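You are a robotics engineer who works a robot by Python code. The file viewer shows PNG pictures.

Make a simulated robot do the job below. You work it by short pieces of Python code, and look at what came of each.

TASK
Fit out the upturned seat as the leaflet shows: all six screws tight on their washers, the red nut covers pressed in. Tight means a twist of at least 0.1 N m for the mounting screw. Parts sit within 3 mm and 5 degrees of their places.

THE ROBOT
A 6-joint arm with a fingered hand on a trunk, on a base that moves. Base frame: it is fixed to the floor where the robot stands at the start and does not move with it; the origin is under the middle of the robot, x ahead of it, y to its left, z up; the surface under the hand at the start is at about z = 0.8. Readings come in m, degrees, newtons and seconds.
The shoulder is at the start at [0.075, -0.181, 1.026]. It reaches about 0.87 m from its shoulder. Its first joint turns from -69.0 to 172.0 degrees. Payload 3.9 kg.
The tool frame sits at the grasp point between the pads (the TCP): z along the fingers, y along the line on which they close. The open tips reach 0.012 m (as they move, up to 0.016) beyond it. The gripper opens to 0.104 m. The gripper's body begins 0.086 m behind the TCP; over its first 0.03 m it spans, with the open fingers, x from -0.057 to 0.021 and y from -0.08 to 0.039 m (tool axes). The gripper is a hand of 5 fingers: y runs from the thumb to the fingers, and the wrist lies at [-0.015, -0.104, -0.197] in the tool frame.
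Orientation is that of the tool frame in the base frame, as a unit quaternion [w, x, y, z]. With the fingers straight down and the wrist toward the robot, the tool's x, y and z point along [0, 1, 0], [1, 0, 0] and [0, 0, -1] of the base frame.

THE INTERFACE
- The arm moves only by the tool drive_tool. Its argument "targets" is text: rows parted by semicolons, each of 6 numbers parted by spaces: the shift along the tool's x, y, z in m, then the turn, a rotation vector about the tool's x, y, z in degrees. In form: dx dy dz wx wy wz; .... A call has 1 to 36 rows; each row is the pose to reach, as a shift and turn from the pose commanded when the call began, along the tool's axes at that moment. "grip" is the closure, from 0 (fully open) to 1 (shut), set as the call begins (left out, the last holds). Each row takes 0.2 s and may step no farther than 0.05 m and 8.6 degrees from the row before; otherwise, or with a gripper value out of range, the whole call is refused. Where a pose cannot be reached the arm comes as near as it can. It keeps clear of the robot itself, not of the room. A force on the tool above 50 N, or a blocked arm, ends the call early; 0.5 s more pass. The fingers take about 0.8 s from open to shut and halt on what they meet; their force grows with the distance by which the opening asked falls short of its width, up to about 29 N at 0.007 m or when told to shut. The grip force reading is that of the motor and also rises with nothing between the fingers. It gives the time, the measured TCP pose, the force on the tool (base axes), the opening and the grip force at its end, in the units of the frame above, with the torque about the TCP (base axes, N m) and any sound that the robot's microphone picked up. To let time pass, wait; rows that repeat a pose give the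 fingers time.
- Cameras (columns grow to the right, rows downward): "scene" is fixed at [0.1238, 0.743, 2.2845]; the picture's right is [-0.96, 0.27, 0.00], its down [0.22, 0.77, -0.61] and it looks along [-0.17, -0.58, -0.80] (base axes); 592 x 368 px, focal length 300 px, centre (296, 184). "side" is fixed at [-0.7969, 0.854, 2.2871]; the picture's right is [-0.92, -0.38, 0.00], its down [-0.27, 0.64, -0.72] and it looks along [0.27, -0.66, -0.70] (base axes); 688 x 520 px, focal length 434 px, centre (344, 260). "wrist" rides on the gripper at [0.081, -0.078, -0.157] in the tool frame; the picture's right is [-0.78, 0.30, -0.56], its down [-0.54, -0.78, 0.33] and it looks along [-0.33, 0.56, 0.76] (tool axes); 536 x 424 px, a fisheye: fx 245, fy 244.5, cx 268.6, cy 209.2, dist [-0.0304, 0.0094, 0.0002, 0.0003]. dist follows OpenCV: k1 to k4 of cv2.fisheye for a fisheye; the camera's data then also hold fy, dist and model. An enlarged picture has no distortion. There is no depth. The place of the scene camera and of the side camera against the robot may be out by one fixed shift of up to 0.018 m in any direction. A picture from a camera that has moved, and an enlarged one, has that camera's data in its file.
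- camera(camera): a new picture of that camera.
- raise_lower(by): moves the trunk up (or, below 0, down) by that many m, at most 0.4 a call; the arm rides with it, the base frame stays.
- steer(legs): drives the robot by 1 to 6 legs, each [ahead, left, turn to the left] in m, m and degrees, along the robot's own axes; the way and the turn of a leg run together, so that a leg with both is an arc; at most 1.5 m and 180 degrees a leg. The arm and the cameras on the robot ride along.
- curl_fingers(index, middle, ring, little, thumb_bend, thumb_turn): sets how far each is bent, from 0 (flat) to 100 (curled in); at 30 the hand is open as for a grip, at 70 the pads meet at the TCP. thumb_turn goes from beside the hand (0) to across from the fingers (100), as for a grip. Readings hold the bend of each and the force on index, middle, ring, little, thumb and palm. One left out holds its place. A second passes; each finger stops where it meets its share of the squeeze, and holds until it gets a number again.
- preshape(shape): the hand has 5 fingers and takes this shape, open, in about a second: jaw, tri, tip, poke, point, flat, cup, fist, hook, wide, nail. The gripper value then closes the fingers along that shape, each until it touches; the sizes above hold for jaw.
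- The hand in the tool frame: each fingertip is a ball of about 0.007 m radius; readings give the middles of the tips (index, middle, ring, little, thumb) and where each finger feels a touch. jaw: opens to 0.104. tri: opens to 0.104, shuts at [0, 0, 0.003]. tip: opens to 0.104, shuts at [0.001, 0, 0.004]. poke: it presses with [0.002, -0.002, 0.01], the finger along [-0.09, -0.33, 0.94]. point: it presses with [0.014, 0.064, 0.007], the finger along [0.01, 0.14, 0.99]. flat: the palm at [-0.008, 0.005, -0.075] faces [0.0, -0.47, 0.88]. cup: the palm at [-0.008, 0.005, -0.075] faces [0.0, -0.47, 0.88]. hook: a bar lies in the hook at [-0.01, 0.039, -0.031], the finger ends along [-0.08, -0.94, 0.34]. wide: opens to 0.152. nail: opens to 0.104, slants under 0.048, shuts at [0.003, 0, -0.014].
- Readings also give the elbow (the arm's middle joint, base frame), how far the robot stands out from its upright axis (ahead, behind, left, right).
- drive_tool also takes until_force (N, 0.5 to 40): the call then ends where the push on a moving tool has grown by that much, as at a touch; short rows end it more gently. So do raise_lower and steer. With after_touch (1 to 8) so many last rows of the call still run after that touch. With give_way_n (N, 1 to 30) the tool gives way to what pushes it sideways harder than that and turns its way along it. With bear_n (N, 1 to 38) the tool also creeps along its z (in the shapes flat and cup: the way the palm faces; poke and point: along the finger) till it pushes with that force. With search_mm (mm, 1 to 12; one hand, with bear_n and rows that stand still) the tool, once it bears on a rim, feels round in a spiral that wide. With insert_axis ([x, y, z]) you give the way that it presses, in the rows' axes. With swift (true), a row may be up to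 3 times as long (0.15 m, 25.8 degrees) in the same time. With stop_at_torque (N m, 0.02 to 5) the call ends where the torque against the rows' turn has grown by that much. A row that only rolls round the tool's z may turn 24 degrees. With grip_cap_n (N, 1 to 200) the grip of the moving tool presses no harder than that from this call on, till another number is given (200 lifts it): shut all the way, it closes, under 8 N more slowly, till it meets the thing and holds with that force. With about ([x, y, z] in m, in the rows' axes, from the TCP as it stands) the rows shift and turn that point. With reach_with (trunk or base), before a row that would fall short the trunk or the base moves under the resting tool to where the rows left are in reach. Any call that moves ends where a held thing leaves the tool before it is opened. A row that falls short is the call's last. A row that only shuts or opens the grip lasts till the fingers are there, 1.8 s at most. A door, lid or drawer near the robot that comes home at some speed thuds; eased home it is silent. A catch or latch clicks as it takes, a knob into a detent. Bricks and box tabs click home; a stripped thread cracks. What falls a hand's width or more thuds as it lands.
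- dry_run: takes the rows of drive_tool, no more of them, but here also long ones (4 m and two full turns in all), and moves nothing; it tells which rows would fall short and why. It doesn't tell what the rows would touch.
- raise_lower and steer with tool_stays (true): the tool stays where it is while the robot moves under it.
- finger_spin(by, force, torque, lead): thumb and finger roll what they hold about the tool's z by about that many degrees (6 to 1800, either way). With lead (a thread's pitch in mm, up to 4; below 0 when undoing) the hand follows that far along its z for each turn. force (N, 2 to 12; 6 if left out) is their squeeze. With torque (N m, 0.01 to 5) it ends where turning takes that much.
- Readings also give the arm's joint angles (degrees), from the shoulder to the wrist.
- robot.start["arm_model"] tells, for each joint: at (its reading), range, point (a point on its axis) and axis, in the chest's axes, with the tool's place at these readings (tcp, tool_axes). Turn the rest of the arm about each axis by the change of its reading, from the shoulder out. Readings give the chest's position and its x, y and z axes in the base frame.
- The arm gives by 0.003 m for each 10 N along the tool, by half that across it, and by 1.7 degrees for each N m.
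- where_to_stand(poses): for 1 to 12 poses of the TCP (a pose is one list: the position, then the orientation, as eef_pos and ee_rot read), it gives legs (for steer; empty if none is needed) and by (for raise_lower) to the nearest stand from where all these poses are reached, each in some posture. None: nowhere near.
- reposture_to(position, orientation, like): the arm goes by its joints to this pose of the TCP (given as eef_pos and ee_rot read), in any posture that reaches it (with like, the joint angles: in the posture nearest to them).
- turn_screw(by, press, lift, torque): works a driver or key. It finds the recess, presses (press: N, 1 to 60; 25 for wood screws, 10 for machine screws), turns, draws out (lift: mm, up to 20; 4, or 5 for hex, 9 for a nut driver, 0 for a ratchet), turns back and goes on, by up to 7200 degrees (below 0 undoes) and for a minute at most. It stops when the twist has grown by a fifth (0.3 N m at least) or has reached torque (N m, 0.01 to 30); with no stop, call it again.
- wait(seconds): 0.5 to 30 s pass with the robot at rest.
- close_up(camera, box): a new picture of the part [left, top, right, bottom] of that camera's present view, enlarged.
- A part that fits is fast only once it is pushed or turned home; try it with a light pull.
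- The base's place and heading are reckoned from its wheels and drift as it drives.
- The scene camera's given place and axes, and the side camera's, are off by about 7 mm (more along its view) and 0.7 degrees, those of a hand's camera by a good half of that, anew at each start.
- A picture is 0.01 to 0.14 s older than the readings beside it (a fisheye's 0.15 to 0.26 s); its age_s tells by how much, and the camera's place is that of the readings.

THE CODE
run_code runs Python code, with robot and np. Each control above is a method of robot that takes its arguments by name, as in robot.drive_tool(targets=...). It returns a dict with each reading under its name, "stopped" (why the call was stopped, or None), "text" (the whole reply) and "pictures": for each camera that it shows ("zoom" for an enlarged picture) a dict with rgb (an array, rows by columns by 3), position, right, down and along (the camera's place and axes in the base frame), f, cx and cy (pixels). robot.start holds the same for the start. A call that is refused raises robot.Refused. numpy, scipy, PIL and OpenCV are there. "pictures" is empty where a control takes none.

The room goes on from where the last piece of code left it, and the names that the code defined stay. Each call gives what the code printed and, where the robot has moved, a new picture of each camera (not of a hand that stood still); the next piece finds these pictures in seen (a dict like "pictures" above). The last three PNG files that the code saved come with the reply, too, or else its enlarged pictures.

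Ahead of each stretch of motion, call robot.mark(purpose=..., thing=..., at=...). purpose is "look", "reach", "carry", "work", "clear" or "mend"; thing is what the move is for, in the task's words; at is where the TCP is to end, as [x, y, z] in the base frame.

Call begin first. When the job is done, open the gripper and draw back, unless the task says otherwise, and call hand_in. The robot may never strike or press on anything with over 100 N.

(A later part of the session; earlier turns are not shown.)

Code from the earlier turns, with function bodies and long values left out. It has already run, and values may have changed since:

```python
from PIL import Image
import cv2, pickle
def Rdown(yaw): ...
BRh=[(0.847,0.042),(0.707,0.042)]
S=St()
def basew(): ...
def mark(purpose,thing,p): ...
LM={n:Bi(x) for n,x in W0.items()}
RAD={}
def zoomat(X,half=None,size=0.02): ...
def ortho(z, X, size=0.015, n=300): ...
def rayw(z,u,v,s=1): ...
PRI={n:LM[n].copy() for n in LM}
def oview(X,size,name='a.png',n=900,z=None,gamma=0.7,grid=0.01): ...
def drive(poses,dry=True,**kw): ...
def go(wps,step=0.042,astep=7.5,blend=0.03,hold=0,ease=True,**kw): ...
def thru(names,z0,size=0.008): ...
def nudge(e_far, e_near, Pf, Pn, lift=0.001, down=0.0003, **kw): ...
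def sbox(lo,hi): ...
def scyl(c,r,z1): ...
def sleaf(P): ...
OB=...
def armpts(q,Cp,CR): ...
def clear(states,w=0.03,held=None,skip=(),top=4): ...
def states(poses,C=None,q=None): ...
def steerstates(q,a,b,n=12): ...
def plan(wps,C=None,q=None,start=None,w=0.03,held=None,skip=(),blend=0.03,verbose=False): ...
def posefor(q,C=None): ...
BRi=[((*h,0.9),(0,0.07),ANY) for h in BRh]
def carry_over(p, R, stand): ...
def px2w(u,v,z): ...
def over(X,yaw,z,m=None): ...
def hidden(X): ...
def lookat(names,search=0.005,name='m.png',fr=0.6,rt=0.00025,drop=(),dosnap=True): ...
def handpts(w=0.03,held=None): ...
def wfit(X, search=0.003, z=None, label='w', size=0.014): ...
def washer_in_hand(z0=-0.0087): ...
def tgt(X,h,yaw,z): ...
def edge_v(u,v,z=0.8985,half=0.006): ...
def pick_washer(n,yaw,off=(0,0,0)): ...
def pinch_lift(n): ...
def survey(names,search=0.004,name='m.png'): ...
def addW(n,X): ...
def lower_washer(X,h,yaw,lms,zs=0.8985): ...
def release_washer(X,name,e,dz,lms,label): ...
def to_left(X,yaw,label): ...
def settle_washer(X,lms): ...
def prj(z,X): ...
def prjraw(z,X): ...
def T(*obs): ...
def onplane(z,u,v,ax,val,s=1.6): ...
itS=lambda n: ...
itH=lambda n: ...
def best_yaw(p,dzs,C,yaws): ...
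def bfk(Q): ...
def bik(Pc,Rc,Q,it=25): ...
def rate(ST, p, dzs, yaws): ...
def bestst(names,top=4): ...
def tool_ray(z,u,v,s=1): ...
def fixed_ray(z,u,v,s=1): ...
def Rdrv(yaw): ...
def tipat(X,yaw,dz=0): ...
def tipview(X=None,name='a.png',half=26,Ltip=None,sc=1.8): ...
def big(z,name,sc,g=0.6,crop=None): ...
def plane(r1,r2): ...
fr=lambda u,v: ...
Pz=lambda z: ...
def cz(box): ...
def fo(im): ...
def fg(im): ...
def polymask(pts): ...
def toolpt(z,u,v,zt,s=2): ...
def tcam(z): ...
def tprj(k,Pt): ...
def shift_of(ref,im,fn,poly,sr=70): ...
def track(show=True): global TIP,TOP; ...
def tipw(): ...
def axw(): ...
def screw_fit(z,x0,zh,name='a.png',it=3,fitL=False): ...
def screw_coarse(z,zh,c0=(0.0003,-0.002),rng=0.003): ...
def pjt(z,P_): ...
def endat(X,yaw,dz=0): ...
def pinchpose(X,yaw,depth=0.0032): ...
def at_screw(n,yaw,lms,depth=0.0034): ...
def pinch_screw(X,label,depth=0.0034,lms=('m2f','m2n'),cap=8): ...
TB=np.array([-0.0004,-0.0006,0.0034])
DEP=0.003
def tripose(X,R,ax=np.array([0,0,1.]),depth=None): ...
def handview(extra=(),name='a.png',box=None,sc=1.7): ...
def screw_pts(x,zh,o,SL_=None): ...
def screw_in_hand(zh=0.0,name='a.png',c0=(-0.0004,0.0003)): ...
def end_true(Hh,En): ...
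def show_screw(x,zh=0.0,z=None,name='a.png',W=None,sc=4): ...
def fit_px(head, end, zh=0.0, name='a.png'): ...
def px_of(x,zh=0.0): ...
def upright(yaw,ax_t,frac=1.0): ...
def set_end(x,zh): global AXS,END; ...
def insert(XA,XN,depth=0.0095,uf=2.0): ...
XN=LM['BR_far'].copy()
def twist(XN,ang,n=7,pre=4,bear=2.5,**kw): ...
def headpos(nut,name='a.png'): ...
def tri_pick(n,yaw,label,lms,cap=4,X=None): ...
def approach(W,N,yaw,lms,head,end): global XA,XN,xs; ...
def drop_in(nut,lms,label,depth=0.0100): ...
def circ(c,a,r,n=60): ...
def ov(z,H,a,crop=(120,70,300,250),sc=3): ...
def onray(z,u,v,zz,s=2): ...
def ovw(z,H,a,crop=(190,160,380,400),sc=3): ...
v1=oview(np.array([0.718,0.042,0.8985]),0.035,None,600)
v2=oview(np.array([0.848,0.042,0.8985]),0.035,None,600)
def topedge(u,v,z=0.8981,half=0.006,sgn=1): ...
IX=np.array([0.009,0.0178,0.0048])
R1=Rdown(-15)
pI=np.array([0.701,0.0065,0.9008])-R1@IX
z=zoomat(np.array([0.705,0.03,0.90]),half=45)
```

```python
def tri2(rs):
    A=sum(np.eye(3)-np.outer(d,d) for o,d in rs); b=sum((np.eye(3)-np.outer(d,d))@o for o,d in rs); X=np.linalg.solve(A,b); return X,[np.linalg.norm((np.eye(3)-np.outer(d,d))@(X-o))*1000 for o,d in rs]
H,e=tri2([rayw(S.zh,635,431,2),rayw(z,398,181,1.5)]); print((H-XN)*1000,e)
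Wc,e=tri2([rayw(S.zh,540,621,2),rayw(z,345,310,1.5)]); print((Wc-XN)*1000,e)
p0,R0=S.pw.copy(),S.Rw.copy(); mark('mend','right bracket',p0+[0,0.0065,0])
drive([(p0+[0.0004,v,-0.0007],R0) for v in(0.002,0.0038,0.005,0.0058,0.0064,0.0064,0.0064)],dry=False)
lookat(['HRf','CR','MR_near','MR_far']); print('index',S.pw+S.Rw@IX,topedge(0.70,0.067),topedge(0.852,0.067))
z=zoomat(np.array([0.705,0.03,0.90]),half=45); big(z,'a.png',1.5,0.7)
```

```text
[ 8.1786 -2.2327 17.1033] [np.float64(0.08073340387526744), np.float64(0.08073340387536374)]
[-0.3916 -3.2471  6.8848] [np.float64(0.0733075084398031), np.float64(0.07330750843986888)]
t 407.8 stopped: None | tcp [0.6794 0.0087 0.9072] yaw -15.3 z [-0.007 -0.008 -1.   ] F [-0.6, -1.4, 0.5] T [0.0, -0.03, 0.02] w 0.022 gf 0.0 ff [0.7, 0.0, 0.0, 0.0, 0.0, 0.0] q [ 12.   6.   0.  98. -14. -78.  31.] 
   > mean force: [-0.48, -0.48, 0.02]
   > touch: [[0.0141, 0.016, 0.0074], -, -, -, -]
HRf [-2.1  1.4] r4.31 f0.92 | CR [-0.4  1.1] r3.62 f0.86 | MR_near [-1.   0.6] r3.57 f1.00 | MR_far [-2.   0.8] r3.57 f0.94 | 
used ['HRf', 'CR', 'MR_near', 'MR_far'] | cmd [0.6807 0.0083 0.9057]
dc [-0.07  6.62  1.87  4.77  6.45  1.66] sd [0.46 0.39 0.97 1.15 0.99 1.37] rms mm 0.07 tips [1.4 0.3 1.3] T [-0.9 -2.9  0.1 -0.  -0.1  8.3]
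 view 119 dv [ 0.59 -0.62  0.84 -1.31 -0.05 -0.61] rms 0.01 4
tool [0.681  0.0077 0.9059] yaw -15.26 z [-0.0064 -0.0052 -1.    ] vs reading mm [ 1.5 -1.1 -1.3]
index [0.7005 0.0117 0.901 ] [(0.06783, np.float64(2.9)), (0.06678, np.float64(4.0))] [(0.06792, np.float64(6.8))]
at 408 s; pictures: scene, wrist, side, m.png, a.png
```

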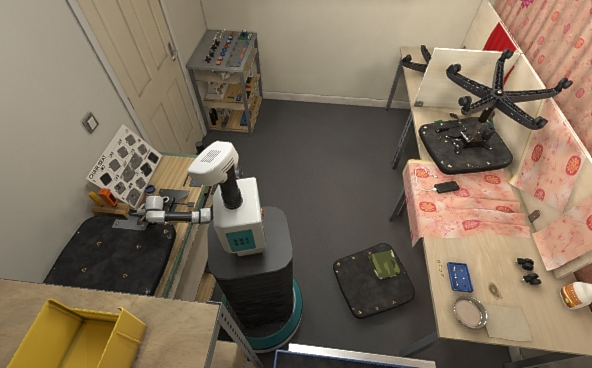

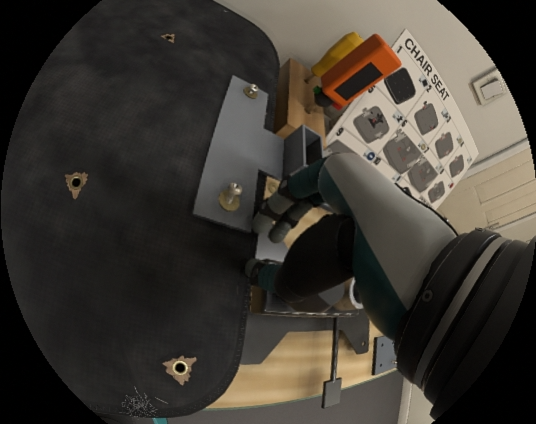

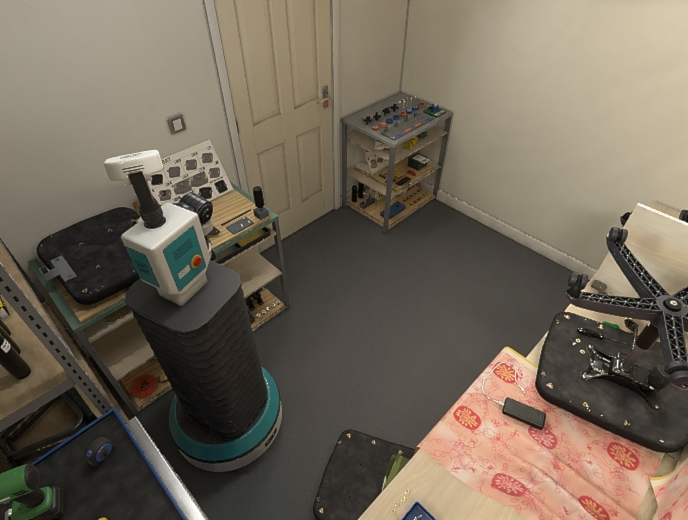

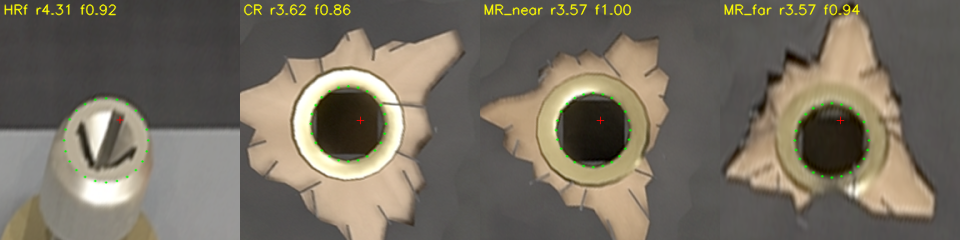

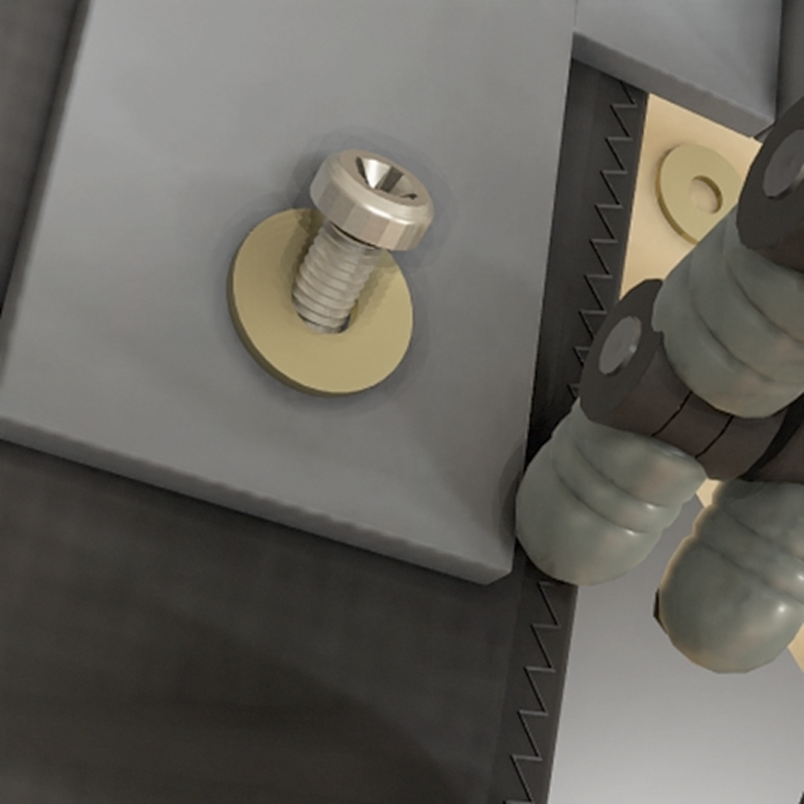

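```python
p0,R0=S.pw.copy(),S.Rw.copy()
drive([(p0+[0,v,0],R0) for v in(0.0006,0.0012,0.0012,0.0012)],dry=False)
R1=Rdown(0); pH=np.array([XN[0]+0.002,XN[1]+0.0005,0.928])
mark('mend','screw for the right bracket, near hole',pH)
go([(S.pw+[0,-0.002,0.008],R0),(S.pw+[0.004,0.002,0.024],R0),(pH,R1)],step=0.012,blend=0.008,hold=2)
lookat(['HRf','CR','MR_near','MR_far']); print(topedge(0.70,0.067),topedge(0.852,0.067))
z1=zoomat(XN+[0.003,0,0.010],half=20); big(z1,'a.png',2,0.7)
```

```text
t 409.5 stopped: None | tcp [0.6798 0.011  0.9061] yaw -15.3 z [-0.007 -0.008 -1.   ] F [-0.7, -0.8, 1.6] T [-0.01, -0.03, 0.01] w 0.0222 gf 0.0 ff [1.2, 0.1, 0.0, 0.0, 0.0, 0.1] q [ 12.   5.   0.  97. -14. -78.  31.] 
   > mean force: [-0.19, -0.42, 0.79]
   > touch: [[0.0133, 0.0173, 0.0102], -, -, -, -]
t 411.6 stopped: None | tcp [0.7143 0.0447 0.9276] yaw 0.3 z [ 0.006  0.001 -1.   ] F [0.3, 0.1, 0.2] T [-0.04, -0.03, 0.06] w 0.0222 gf 0.2 ff [0.1, 0.1, 0.0, 0.1, 0.0, 0.0] q [ 18.   6.   0.  94.  -5. -76.  16.] 
   > mean force: [0.46, -0.44, -0.23]
HRf [-0.2 -0.7] r4.33 f0.92 | CR [-1.1 -0.8] r3.66 f0.78 | MR_near [-0.7 -0.5] r3.60 f1.00 | MR_far [-0.5 -0.5] r3.59 f1.00 | 
used ['HRf', 'CR', 'MR_near', 'MR_far'] | cmd [0.7137 0.0431 0.928 ]
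dc [-0.06  6.63  1.89  4.82  6.44  1.64] sd [0.46 0.39 0.97 1.15 0.99 1.37] rms mm 0.07 tips [1.4 0.3 1.3] T [-0.9 -2.8  0.  -0.  -0.1  8.3]
 view 120 dv [ 0.6   0.29 -0.6   1.4  -1.13 -0.18] rms 0.02 4
tool [0.7145 0.044  0.9262] yaw 0.21 z [ 0.0059  0.0038 -1.    ] vs reading mm [ 0.2 -0.8 -1.4]
[(0.07032, np.float64(4.6)), (0.06907, np.float64(2.8)), (0.06873, np.float64(2.8))] [(0.06742, np.float64(6.8))]
at 412 s; pictures: scene, wrist, side, m.png, a.png
```

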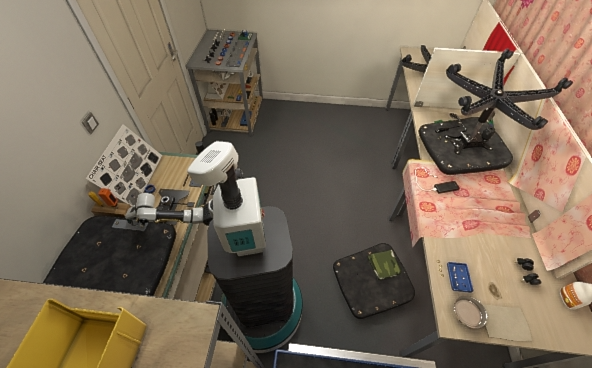

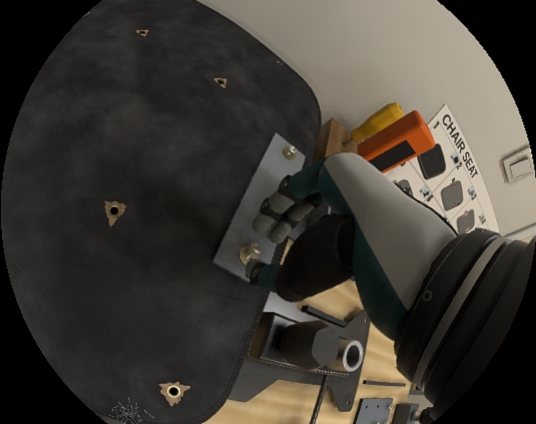

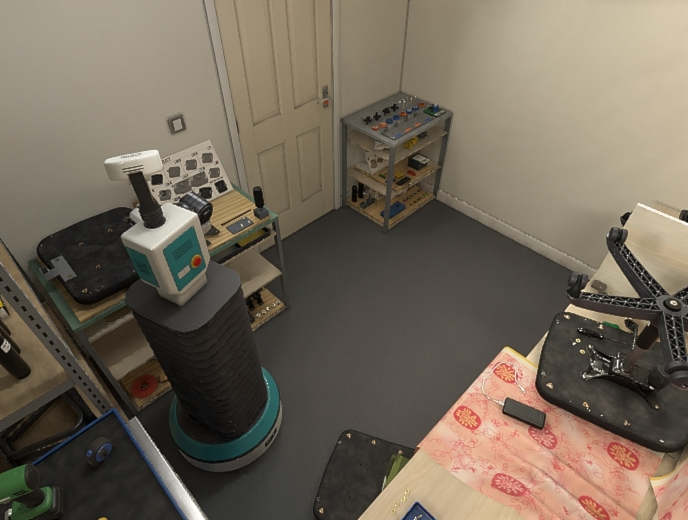

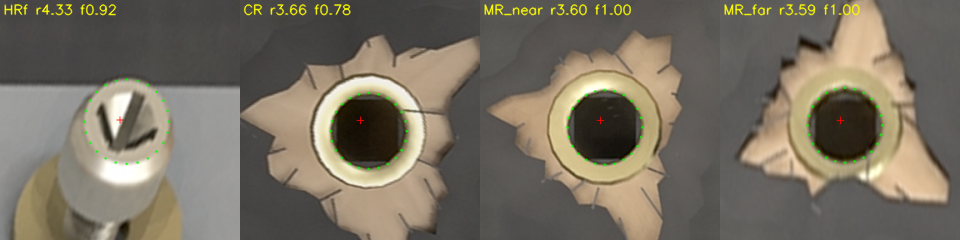

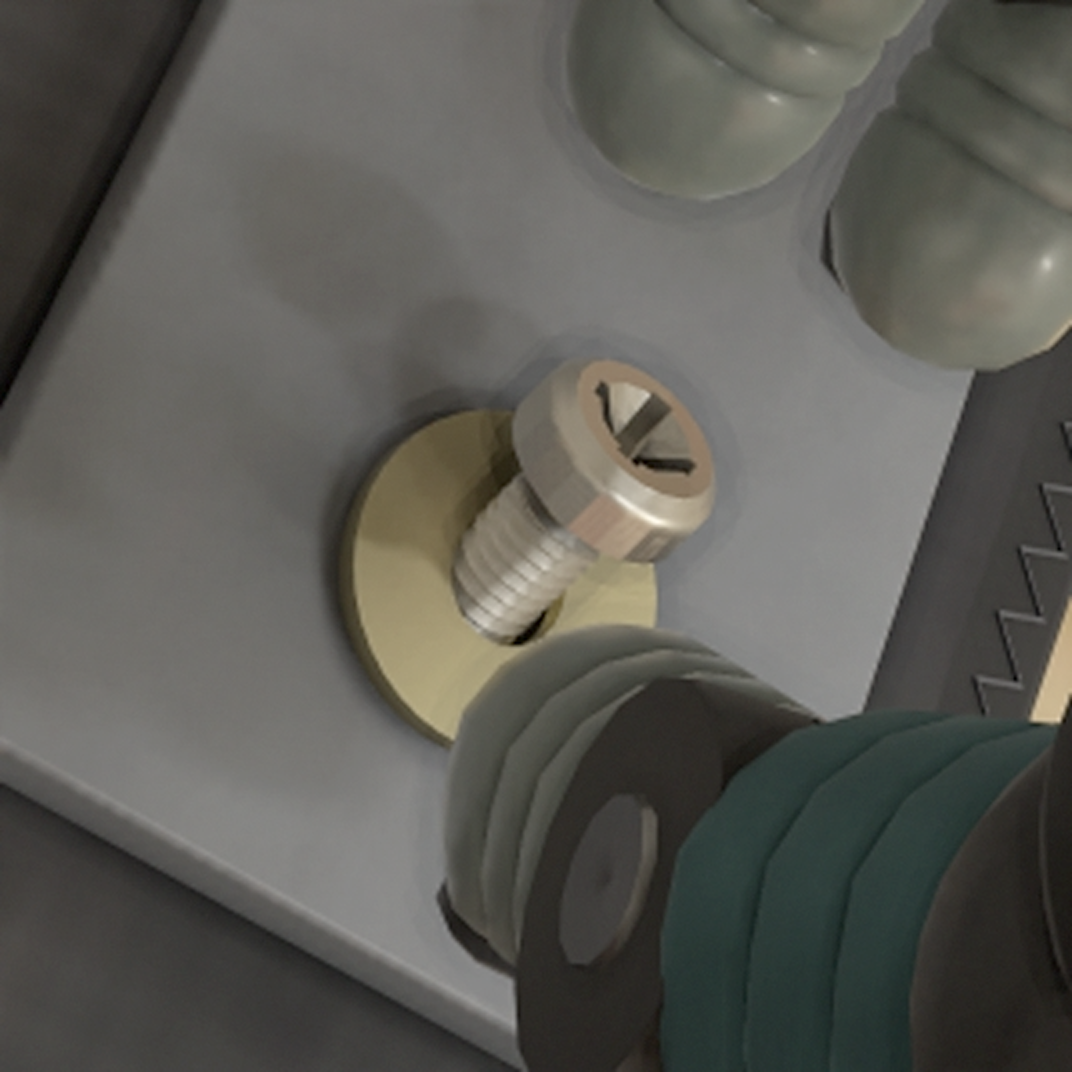

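```python
H=onray(z1,643,428,XN[2]+0.0171); W_=onray(z1,508,590,XN[2]+0.0068); print((H-XN)*1000,(W_-XN)*1000)
print(onray(z1,120,220,0.8981),onray(z1,920,545,0.8981),onray(z1,250,880,0.8981))
a=W_-[0,0,0.0008]-H; a/=np.linalg.norm(a); print(np.degrees(np.arctan2(-a[:2],-a[2])),(H+a*0.0201-XN)*1000)
Image.fromarray(ovw(z1,H,a,crop=(160,160,380,400),sc=4)).save('a.png')
```

```text
[ 6.8039  0.5518 17.1   ] [ 0.1685 -0.1531  6.8   ]
[0.7196 0.0689 0.8981] [0.7279 0.0188 0.8981] [0.693  0.0487 0.8981]
[30.8704  3.6336] [-3.4941 -0.5421 -0.1269]
at 412 s; pictures: a.png
```

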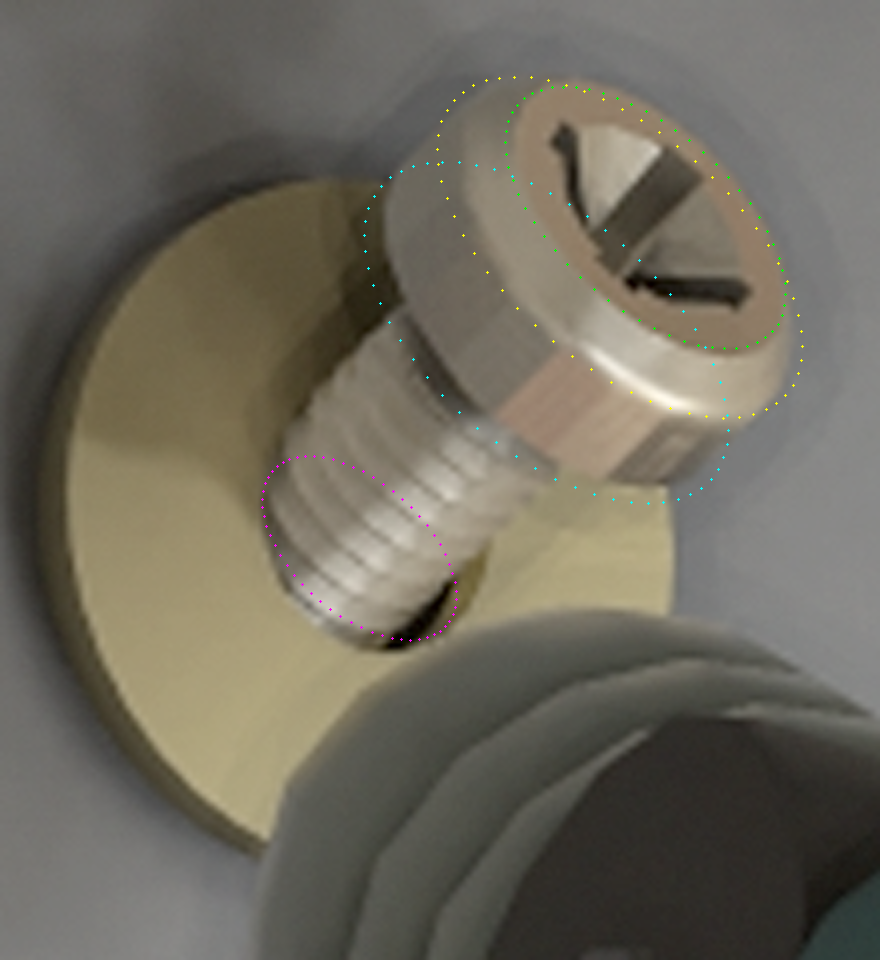

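```python
R1=Rdown(0); B=np.array([XN[0],XN[1]+0.0003,0])
mark('mend','screw for the right bracket, near hole',B+[-0.011,0,0.9145])
go([(B+[-0.001,0,0.917],R1),(B+[-0.003,0,0.9122],R1)],step=0.008,blend=0.003,hold=2)
lookat(['HRf','CR','MR_near','MR_far']); print((S.pw-B)*1000)
drive([(B+[u,-0.0002,z_],R1) for u,z_ in((-0.005,0.9122),(-0.0065,0.9125),(-0.008,0.9134),(-0.0093,0.9141),(-0.0103,0.9145),(-0.0111,0.9147),(-0.0111,0.9147),(-0.0111,0.9147))],dry=False)
lookat(['HRf','CR','MR_near','MR_far']); print((S.pw-B)*1000)
z1=zoomat(XN+[0.003,0,0.010],half=22); big(z1,'a.png',2,0.7)
```

```text
t 412.9 stopped: None | tcp [0.7072 0.044  0.9132] yaw 0.2 z [-0.003  0.002 -1.   ] F [-0.1, 0.1, 0.2] T [0.0, -0.01, -0.01] w 0.0222 gf 0.1 ff [0.0, 0.0, 0.0, 0.0, 0.1, 0.0] q [ 17.   6.   0.  94.  -5. -75.  16.] 
   > mean force: [0.22, -0.14, -0.35]
HRf [0.7 0.1] r4.34 f0.92 | CR [ 0.3 -0.1] r3.66 f0.78 | MR_near [0.3 0.1] r3.60 f1.00 | MR_far [0.5 0.2] r3.59 f1.00 | 
used ['HRf', 'CR', 'MR_near', 'MR_far'] | cmd [0.7087 0.0429 0.9122]
dc [-0.07  6.63  1.88  4.82  6.46  1.67] sd [0.46 0.39 0.96 1.15 0.99 1.37] rms mm 0.07 tips [1.4 0.3 1.3] T [-0.9 -2.8  0.  -0.  -0.1  8.3]
 view 121 dv [-0.32 -0.14 -0.23  0.71 -0.23 -0.76] rms 0.02 4
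tool [0.7088 0.043  0.9134] yaw 0.20 z [-0.0023  0.0044 -1.    ] vs reading mm [ 1.6 -0.9  0.2]
[ -2.8839   0.1001 913.4255]
t 415.0 stopped: None | tcp [0.6983 0.043  0.9143] yaw -0.2 z [-0.003 -0.005 -1.   ] F [1.9, -1.7, 1.1] T [0.0, -0.02, -0.01] w 0.0216 gf 0.1 ff [0.9, 2.0, 0.0, 0.0, 0.0, 0.0] q [ 16.   5.   0.  96.  -6. -76.  17.] 
   > mean force: [1.72, -1.34, 0.45]
   > touch: [[0.004, 0.0149, 0.0048], [-0.005, 0.0151, 0.0047], -, -, -]
HRf [2.8 0.6] r4.34 f0.92 | CR [1.6 0.4] r3.67 f0.78 | MR_near [1.9 0.9] r3.60 f1.00 | MR_far [2.6 1.1] r3.61 f0.94 | 
used ['HRf', 'CR', 'MR_near', 'MR_far'] | cmd [0.7006 0.0427 0.9147]
dc [-0.07  6.63  1.85  4.78  6.5   1.74] sd [0.46 0.39 0.96 1.14 0.98 1.36] rms mm 0.07 tips [1.4 0.3 1.3] T [-0.9 -2.9  0.  -0.  -0.1  8.3]
 view 122 dv [-1.6  -0.73 -0.66  0.33 -0.04 -0.78] rms 0.02 4
tool [0.7005 0.0428 0.914 ] yaw -0.32 z [-0.0022 -0.0046 -1.    ] vs reading mm [ 2.2 -0.2 -0.3]
[-11.146   -0.1367 914.0287]
at 415 s; pictures: scene, wrist, side, m.png, a.png
```

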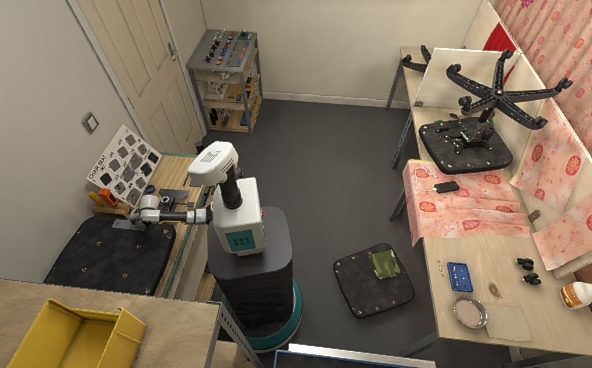

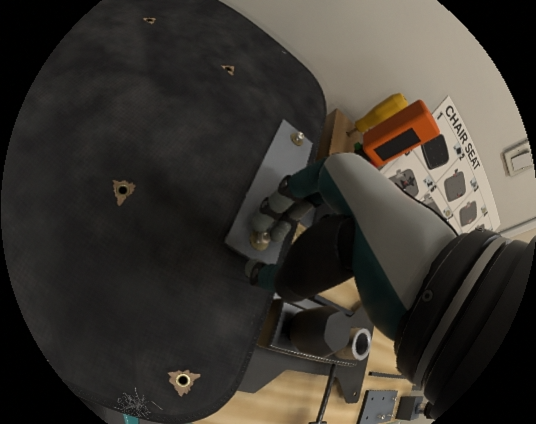

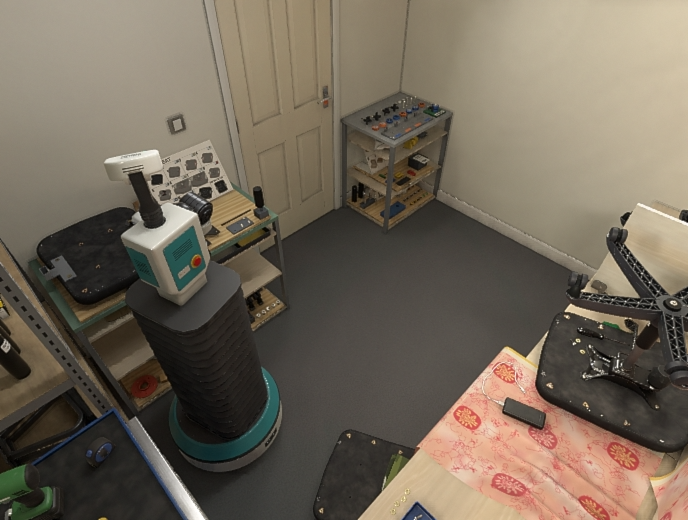

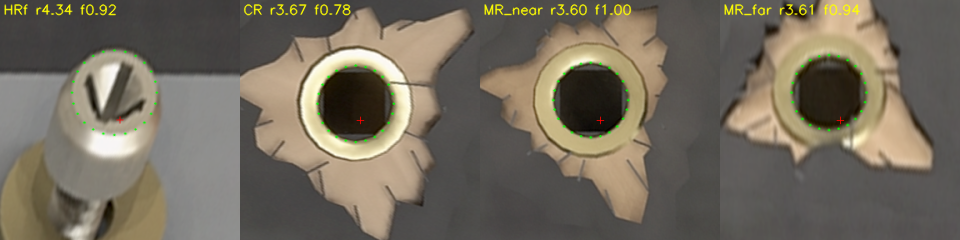

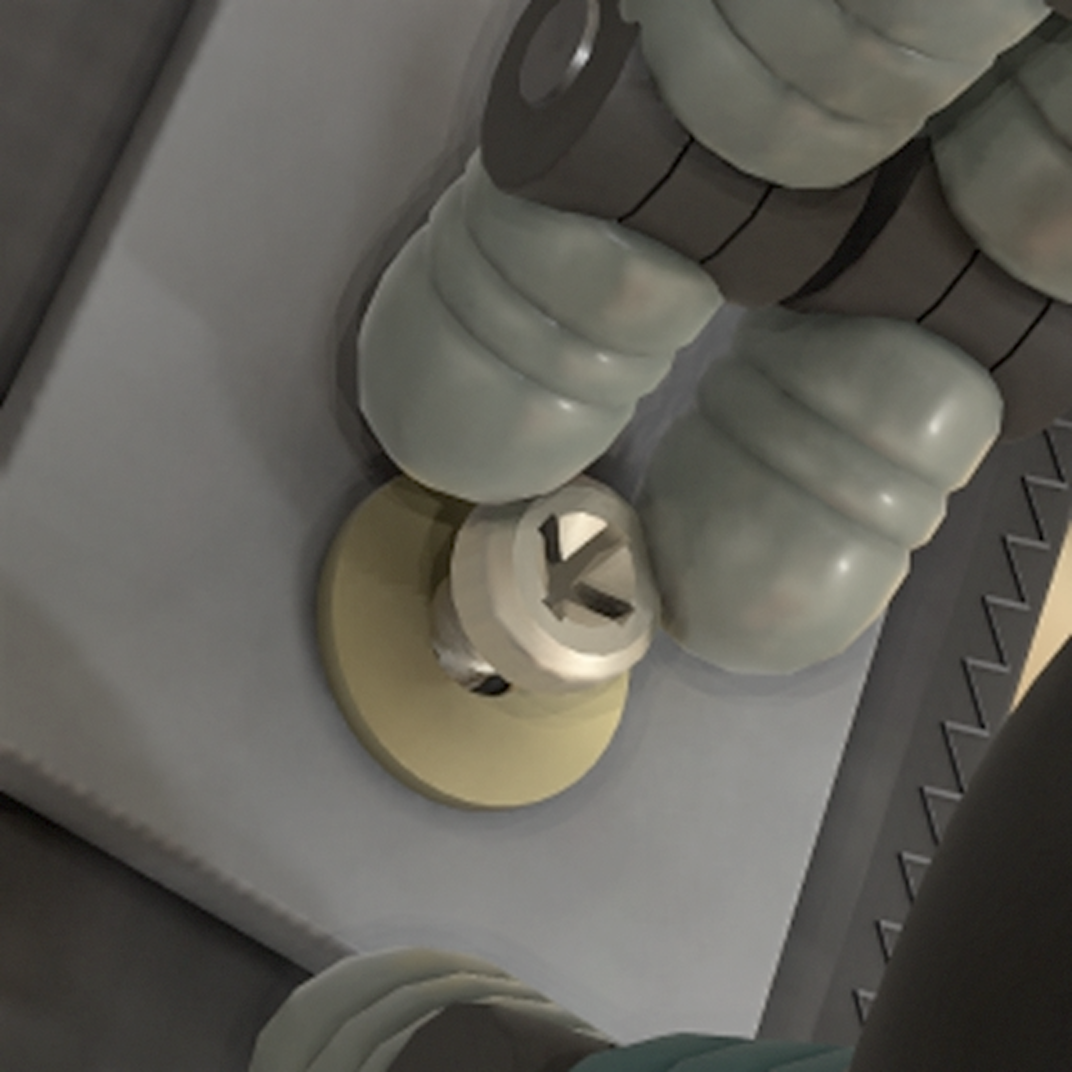

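```python
Y,m=headpos('BR_near'); Image.fromarray(m['im']).save('b.png')
print(RAD.keys())
```

```text
head on axis: z 0.9076 side miss mm [-0.79 -0.92] fit 0.31 r 4.26
dict_keys(['CR', 'ML_far', 'ML_near', 'MR_far', 'MR_near', 's5', 's6', 'w5', 'w6', 'CL', 'm2f', 'm2n', 'WLf', 'WLn', 'HRf', 'p1', 'p2'])
at 415 s; pictures: a.png, b.png
```

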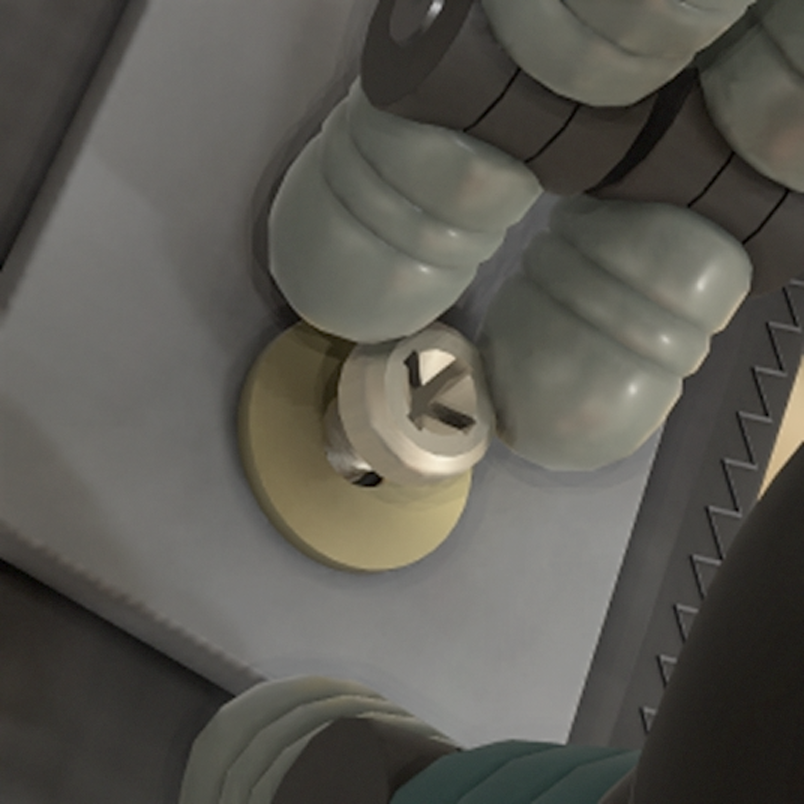

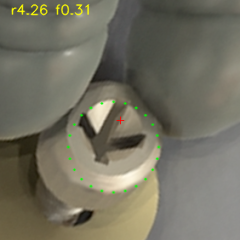

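```python
for zz in(0.908,0.909,0.910): print((onray(S.zh,437,390,zz,1.5)-XN)*1000)
ph,Rh=tripose(LM['s6'],-80,depth=-0.022); print(ph)
wps=[(S.pw+[0.004,0,0.001],S.Rw),(S.pw+[0.006,0,0.02],S.Rw),(np.array([0.72,-0.05,0.975]),Rdown(-20)),(np.array([0.69,-0.24,0.955]),Rdown(-52)),(ph+[0.005,0,0.03],Rh),(ph,Rh)]
print(plan(wps))
```

```text
[ 0.6937 -0.3776 14.2823]
[ 0.1081  0.116  15.2823]
[-0.4776  0.6095 16.2823]
[ 0.5395 -0.4078  0.8597]
n 16 margin 29 err 0.0001 elbow_z 1.03 maxdq 10 det -32..-5 q [-27.  62.   0.  85.  24. -68. 110.]
    lift -0.002(hand3@15), tubeR 0.010(tip@1), liftbase 0.012(tip@15), seat 0.024(tip@0)
at 415 s; pictures: none, as the robot has not moved
```

```python
print(OB.keys())
for n in('s5','s6','s3'):
    for yw in(-110,-95,-80,-65,-50,-35,-20):
        p,R=tripose(LM[n],yw); sc=rate(np.array([basew()]),p,(0,0.03),[yw])[0,0]
        print(n,yw,round(sc),plan([(p,R)],start=(p+[0,0,0.03],R),w=0.022,q=np.array([-27,62,0,85,24,-68,30-yw]),skip=('table',)).split('\n')[1])
```

```text
dict_keys(['table', 'seat', 'leaf', 'driver', 'ydrv', 'block', 'lift', 'liftbase', 'wall', 'shelf1', 'post', 'tubeR', 'ring', 'tubeL', 'knob', 'sock', 'mbox'])
s5 -110 17     liftbase 0.047(hand3@2), lift 0.053(hand3@0), sock 0.101(arm6@2), mbox 0.109(arm6@2)
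s5 -95 25     liftbase 0.046(hand3@2), lift 0.050(hand3@0), sock 0.123(arm6@2), mbox 0.128(arm6@2)
s5 -80 19     liftbase 0.048(hand3@2), lift 0.051(hand3@0), sock 0.127(hand12@2), mbox 0.128(hand12@2)
s5 -65 10     liftbase 0.052(hand3@2), lift 0.056(hand3@0), sock 0.131(hand12@2), mbox 0.131(hand12@2)
s5 -50 -9     lift 0.053(hand6@0), liftbase 0.054(hand6@2), mbox 0.143(hand12@2), sock 0.144(hand12@2)
s5 -35 -9     lift 0.046(hand6@0), liftbase 0.050(hand6@2), mbox 0.161(hand12@2), sock 0.164(hand12@2)
s5 -20 -9     lift 0.044(hand6@0), liftbase 0.050(hand6@2), mbox 0.172(hand7@2), sock 0.189(hand12@2)
s6 -110 23     liftbase 0.007(hand3@2), lift 0.011(hand3@0), mbox 0.116(arm6@2), sock 0.118(arm6@2)
s6 -95 24     lift 0.005(hand3@0), liftbase 0.006(hand3@2), mbox 0.134(arm6@2), sock 0.139(arm6@2)
s6 -80 16     lift 0.006(hand3@0), liftbase 0.007(hand3@2), mbox 0.153(hand12@2), sock 0.159(hand12@2)
s6 -65 6     liftbase 0.011(hand3@2), lift 0.012(hand3@0), mbox 0.152(hand12@2), sock 0.159(hand12@2)
s6 -50 -9     lift 0.011(hand6@0), liftbase 0.017(hand3@2), mbox 0.161(hand12@2), sock 0.170(hand12@2)
s6 -35 -9     lift 0.004(hand6@0), liftbase 0.020(hand6@2), mbox 0.178(hand12@2), sock 0.189(hand12@2)
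s6 -20 -9     lift -0.001(hand6@0), liftbase 0.019(hand6@2), mbox 0.200(hand12@2), sock 0.213(hand12@2)
s3 -110 25     liftbase 0.007(hand3@2), lift 0.008(hand3@0), sock 0.094(arm6@2), mbox 0.096(arm6@2)
s3 -95 32     liftbase 0.006(hand3@2), lift 0.012(hand3@0), mbox 0.106(arm6@2), sock 0.108(arm6@2)
s3 -80 26     liftbase 0.009(hand3@2), lift 0.017(hand6@0), mbox 0.125(arm6@2), sock 0.130(arm6@2)
s3 -65 19     lift 0.009(hand6@0), liftbase 0.018(hand3@2), mbox 0.143(hand12@2), sock 0.146(hand12@2)
s3 -50 12     lift 0.003(hand6@0), liftbase 0.021(hand6@2), mbox 0.146(hand12@2), sock 0.151(hand12@2)
s3 -35 7     lift 0.002(hand6@0), liftbase 0.020(hand6@2), mbox 0.158(hand12@2), sock 0.167(hand12@2)
s3 -20 4     lift 0.001(hand9@0), liftbase 0.019(hand6@2), mbox 0.177(hand12@2), sock 0.188(hand12@2)
at 415 s; pictures: none, as the robot has not moved
```

```python
LM['HRn']=np.array([XN[0],XN[1],0.9088]); PRI['HRn']=LM['HRn'].copy(); RAD['HRn']=0.0043
ph,Rh=tripose(LM['s5'],-85,depth=-0.022)
mark('clear','screw for the right bracket, near hole',S.pw+[0.006,0,0.02])
go([(S.pw+[0.004,0,0.001],S.Rw),(S.pw+[0.006,0,0.018],S.Rw)],step=0.008,blend=0.003,ease=False)
wps=[(S.pw+[0.003,-0.01,0.03],Rdown(-3)),(np.array([0.72,-0.06,0.978]),Rdown(-20)),(np.array([0.69,-0.24,0.955]),Rdown(-52)),(ph+[0.005,0.003,0.03],Rh),(ph,Rh)]
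print(plan(wps,w=0.022))
mark('reach','screw',tripose(LM['s5'],-85)[0]); go(wps,hold=2)
lookat(['p1','p2','m2f','m2n','s5','s6'])
z=zoomat(np.array([0.56,-0.39,0.83]),half=60); big(z,'a.png',2,0.7); S.zh3=z
```

```text
t 416.2 stopped: None | tcp [0.7048 0.0438 0.9321] yaw -0.2 z [-0.003 -0.005 -1.   ] F [-0.2, 0.5, -0.7] T [-0.02, 0.01, -0.04] w 0.0219 gf 0.0 ff [0.0, 0.1, 0.1, 0.0, 0.0, 0.0] q [ 17.   5.   0.  97.  -6. -79.  16.] 
n 15 margin 29 err 0.0000 elbow_z 1.03 maxdq 10 det -31..-10 q [-22.  56.   0.  90.  19. -80. 113.]
    tubeR 0.029(tip@1), table 0.034(tip@14), seat 0.044(tip@0), knob 0.046(tip@4)
t 420.3 stopped: None | tcp [ 0.5376 -0.3638  0.8611] yaw -84.5 z [-0.003 -0.003 -1.   ] F [-0.6, 0.4, -1.0] T [-0.02, 0.03, 0.02] w 0.0225 gf 0.2 ff [0.0, 0.0, 0.0, 0.0, 0.0, 0.1] q [-24.  58.   0.  93.  20. -80. 115.] 
   > mean force: [-0.04, -0.1, 0.01]
p1 [0.3 1.4] r3.32 f0.92 | p2 [0.4 1.4] r3.29 f1.00 | m2n [0.5 1.7] r3.39 f0.75 | s5 [0.2 1.8] r4.35 f0.65 | s6 [-0.8  4. ] r4.31 f0.28 | 
used ['p1', 'p2', 'm2n', 's5'] | cmd [ 0.5395 -0.3629  0.8598]
dc [-0.07  6.62  1.91  4.77  6.46  1.77] sd [0.46 0.39 0.96 1.14 0.98 1.36] rms mm 0.07 tips [1.4 0.3 1.3] T [-1.  -3.   0.  -0.  -0.1  8.4]
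 view 123 dv [-0.32 -1.27 -0.12 -1.41  0.26  1.61] rms 0.03 4
tool [ 0.5393 -0.3647  0.8607] yaw -84.53 z [-0.0021 -0.0035 -1.    ] vs reading mm [ 1.7 -0.8 -0.4]
at 420 s; pictures: scene, wrist, side, m.png, a.png
```

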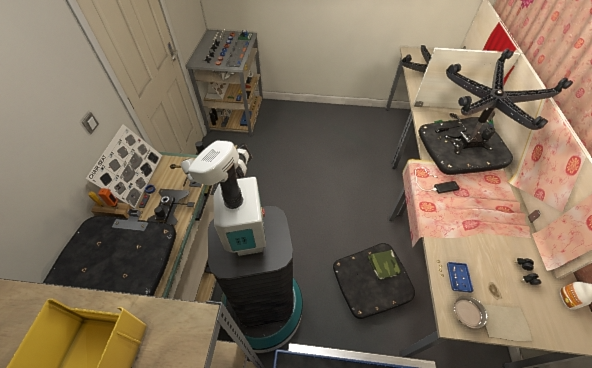

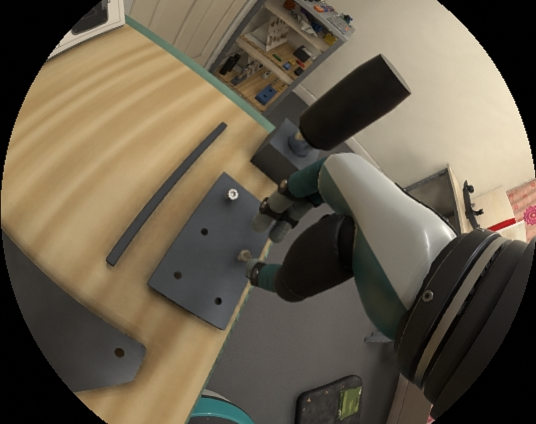

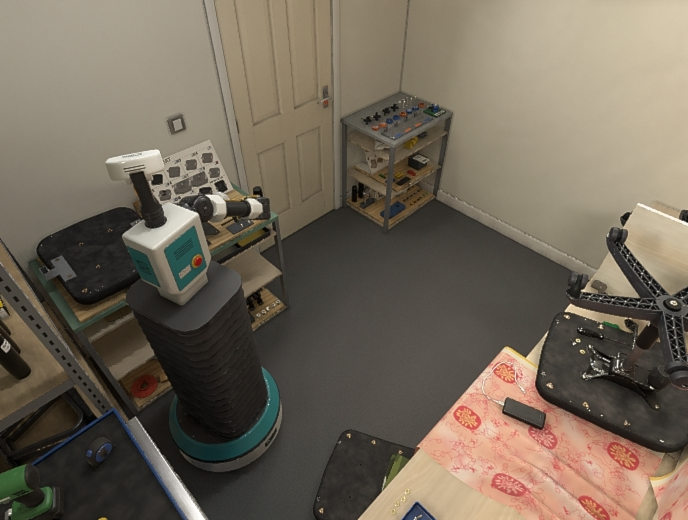

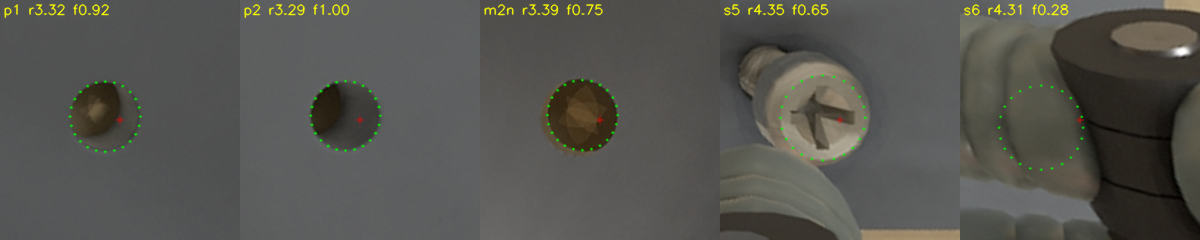

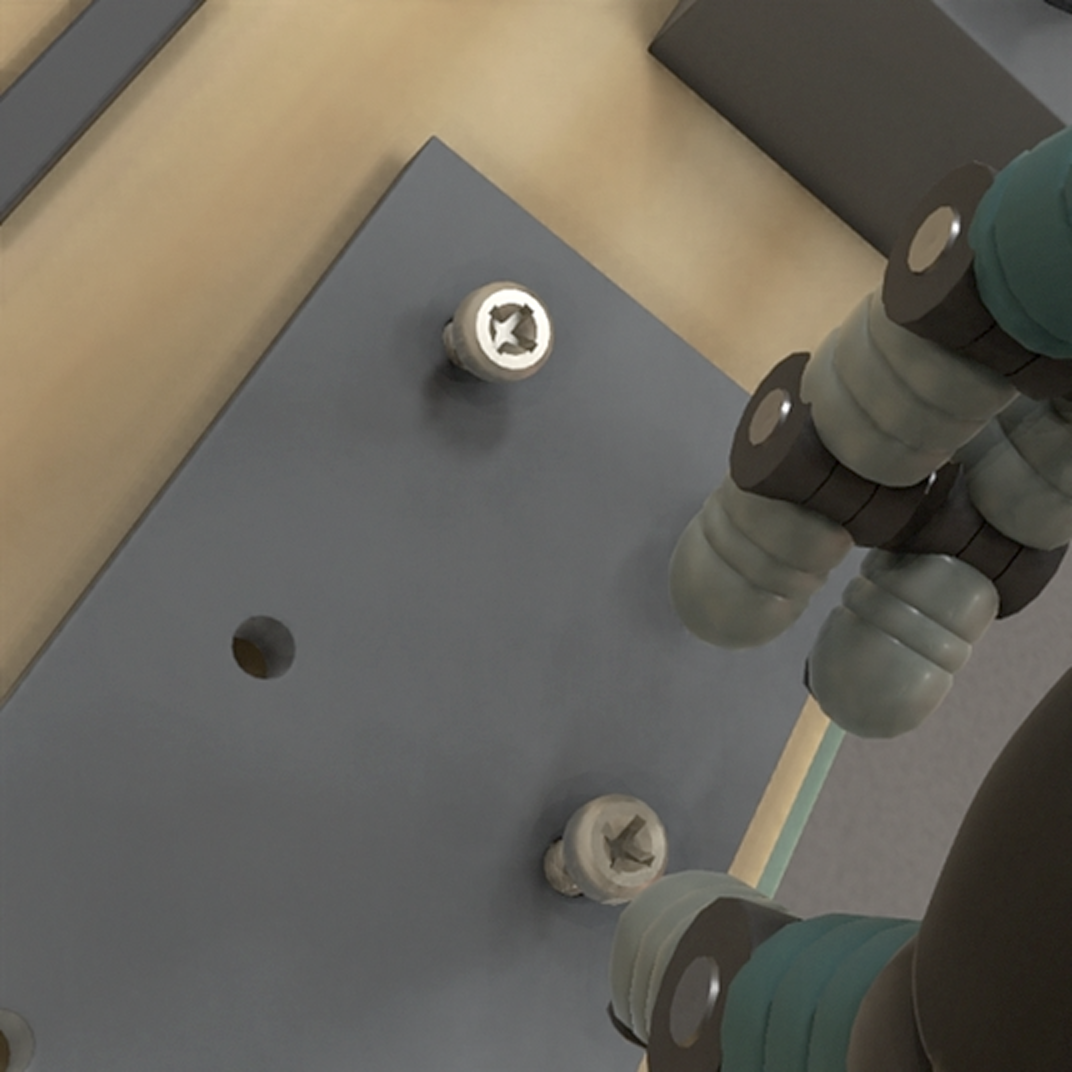

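```python
S3R=[rayw(S.zh3,513,329,2)]
ok=tri_pick('s5',-85,'screw for the left bracket, far hole',['p1','p2','m2f','m2n'],cap=4)
z=zoomat(np.array([0.579,-0.402,0.835]),half=20); big(z,'b.png',1,0.7); S.zh3b=z
```

```text
t 421.6 stopped: None | tcp [ 0.5381 -0.3622  0.8356] yaw -85.1 z [ 0.006 -0.001 -1.   ] F [0.1, -0.2, 0.6] T [-0.01, 0.01, 0.02] w 0.0225 gf 0.0 ff [0.1, 0.0, 0.1, 0.0, 0.1, 0.0] q [-20.  52.   0.  88.  15. -79. 111.] 
   > mean force: [0.22, 0.18, 0.07]
p1 [-1.1  0.5] r3.30 f0.81 | p2 [-1.2  0.6] r3.32 f0.99 | m2n [-1.1  0.6] r3.65 f0.85 | 
used ['p1', 'p2', 'm2n'] | cmd [ 0.5395 -0.3629  0.8348]
dc [-0.09  6.61  1.87  4.73  6.52  1.82] sd [0.46 0.39 0.96 1.14 0.98 1.36] rms mm 0.07 tips [1.4 0.3 1.3] T [-0.9 -3.   0.  -0.  -0.1  8.4]
 view 124 dv [ 0.89 -0.39 -0.11 -1.08 -0.66  0.96] rms 0.04 3
tool [ 0.5398 -0.3626  0.8351] yaw -85.12 z [ 0.0073 -0.001  -1.    ] vs reading mm [ 1.7 -0.4 -0.4]
head in tool [-0.7446 -0.3976  0.7735] want [-0.4 -0.6  0.4]
t 423.0 stopped: None | tcp [ 0.538  -0.3624  0.8358] yaw -85.1 z [ 0.006 -0.001 -1.   ] F [0.4, 0.6, 0.7] T [0.02, -0.02, 0.0] w 0.0027 gf 4.2 ff [1.9, 2.2, 0.0, 0.0, 3.0, 0.0] q [-20.  52.   0.  88.  15. -79. 111.] 
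   > mean force: [0.16, -0.21, 0.03]
   > touch: [[0.0039, 0.0044, 0.0034], [-0.0046, 0.0038, 0.0047], -, -, [0.0, -0.0042, 0.0024]]
[[0.0091, 0.0079, 0.0037], [-0.009, 0.0086, 0.0039], [-0.0258, -0.0069, -0.0578], [-0.0358, -0.009, -0.063], [-0.0002, -0.0101, 0.0029]]
t 424.7 stopped: None | tcp [ 0.5402 -0.3617  0.8628] yaw -85.2 z [ 0.006  0.001 -1.   ] F [0.1, 0.1, -0.8] T [-0.05, -0.01, 0.03] w 0.0008 gf 4.3 ff [2.8, 3.0, 0.0, 0.0, 3.8, 0.0] q [-24.  58.   0.  93.  20. -81. 116.] 
   > mean force: [-0.18, 0.41, -0.05]
   > touch: [[0.0044, 0.0031, 0.0044], [-0.0046, 0.0025, 0.0037], -, -, [-0.0004, -0.0039, 0.0044]]
p1 [-0.4  0.1] r3.35 f0.88 | p2 [-0.2 -0.2] r3.33 f1.00 | m2n [-0.1  0.5] r3.42 f0.78 | 
used ['p1', 'p2', 'm2n'] | cmd [ 0.5398 -0.3626  0.8611]
dc [-0.08  6.61  1.89  4.73  6.48  1.82] sd [0.46 0.39 0.95 1.13 0.98 1.35] rms mm 0.07 tips [1.4 0.3 1.3] T [-1.  -3.1  0.  -0.  -0.1  8.5]
 view 125 dv [-0.06 -0.22 -0.92 -0.02 -0.65  0.93] rms 0.06 3
tool [ 0.5403 -0.3623  0.8612] yaw -85.09 z [ 0.0095  0.0005 -1.    ] vs reading mm [ 0.2 -0.6 -1.6]
at 425 s; pictures: scene, wrist, side, m.png, a.png, b.png
```

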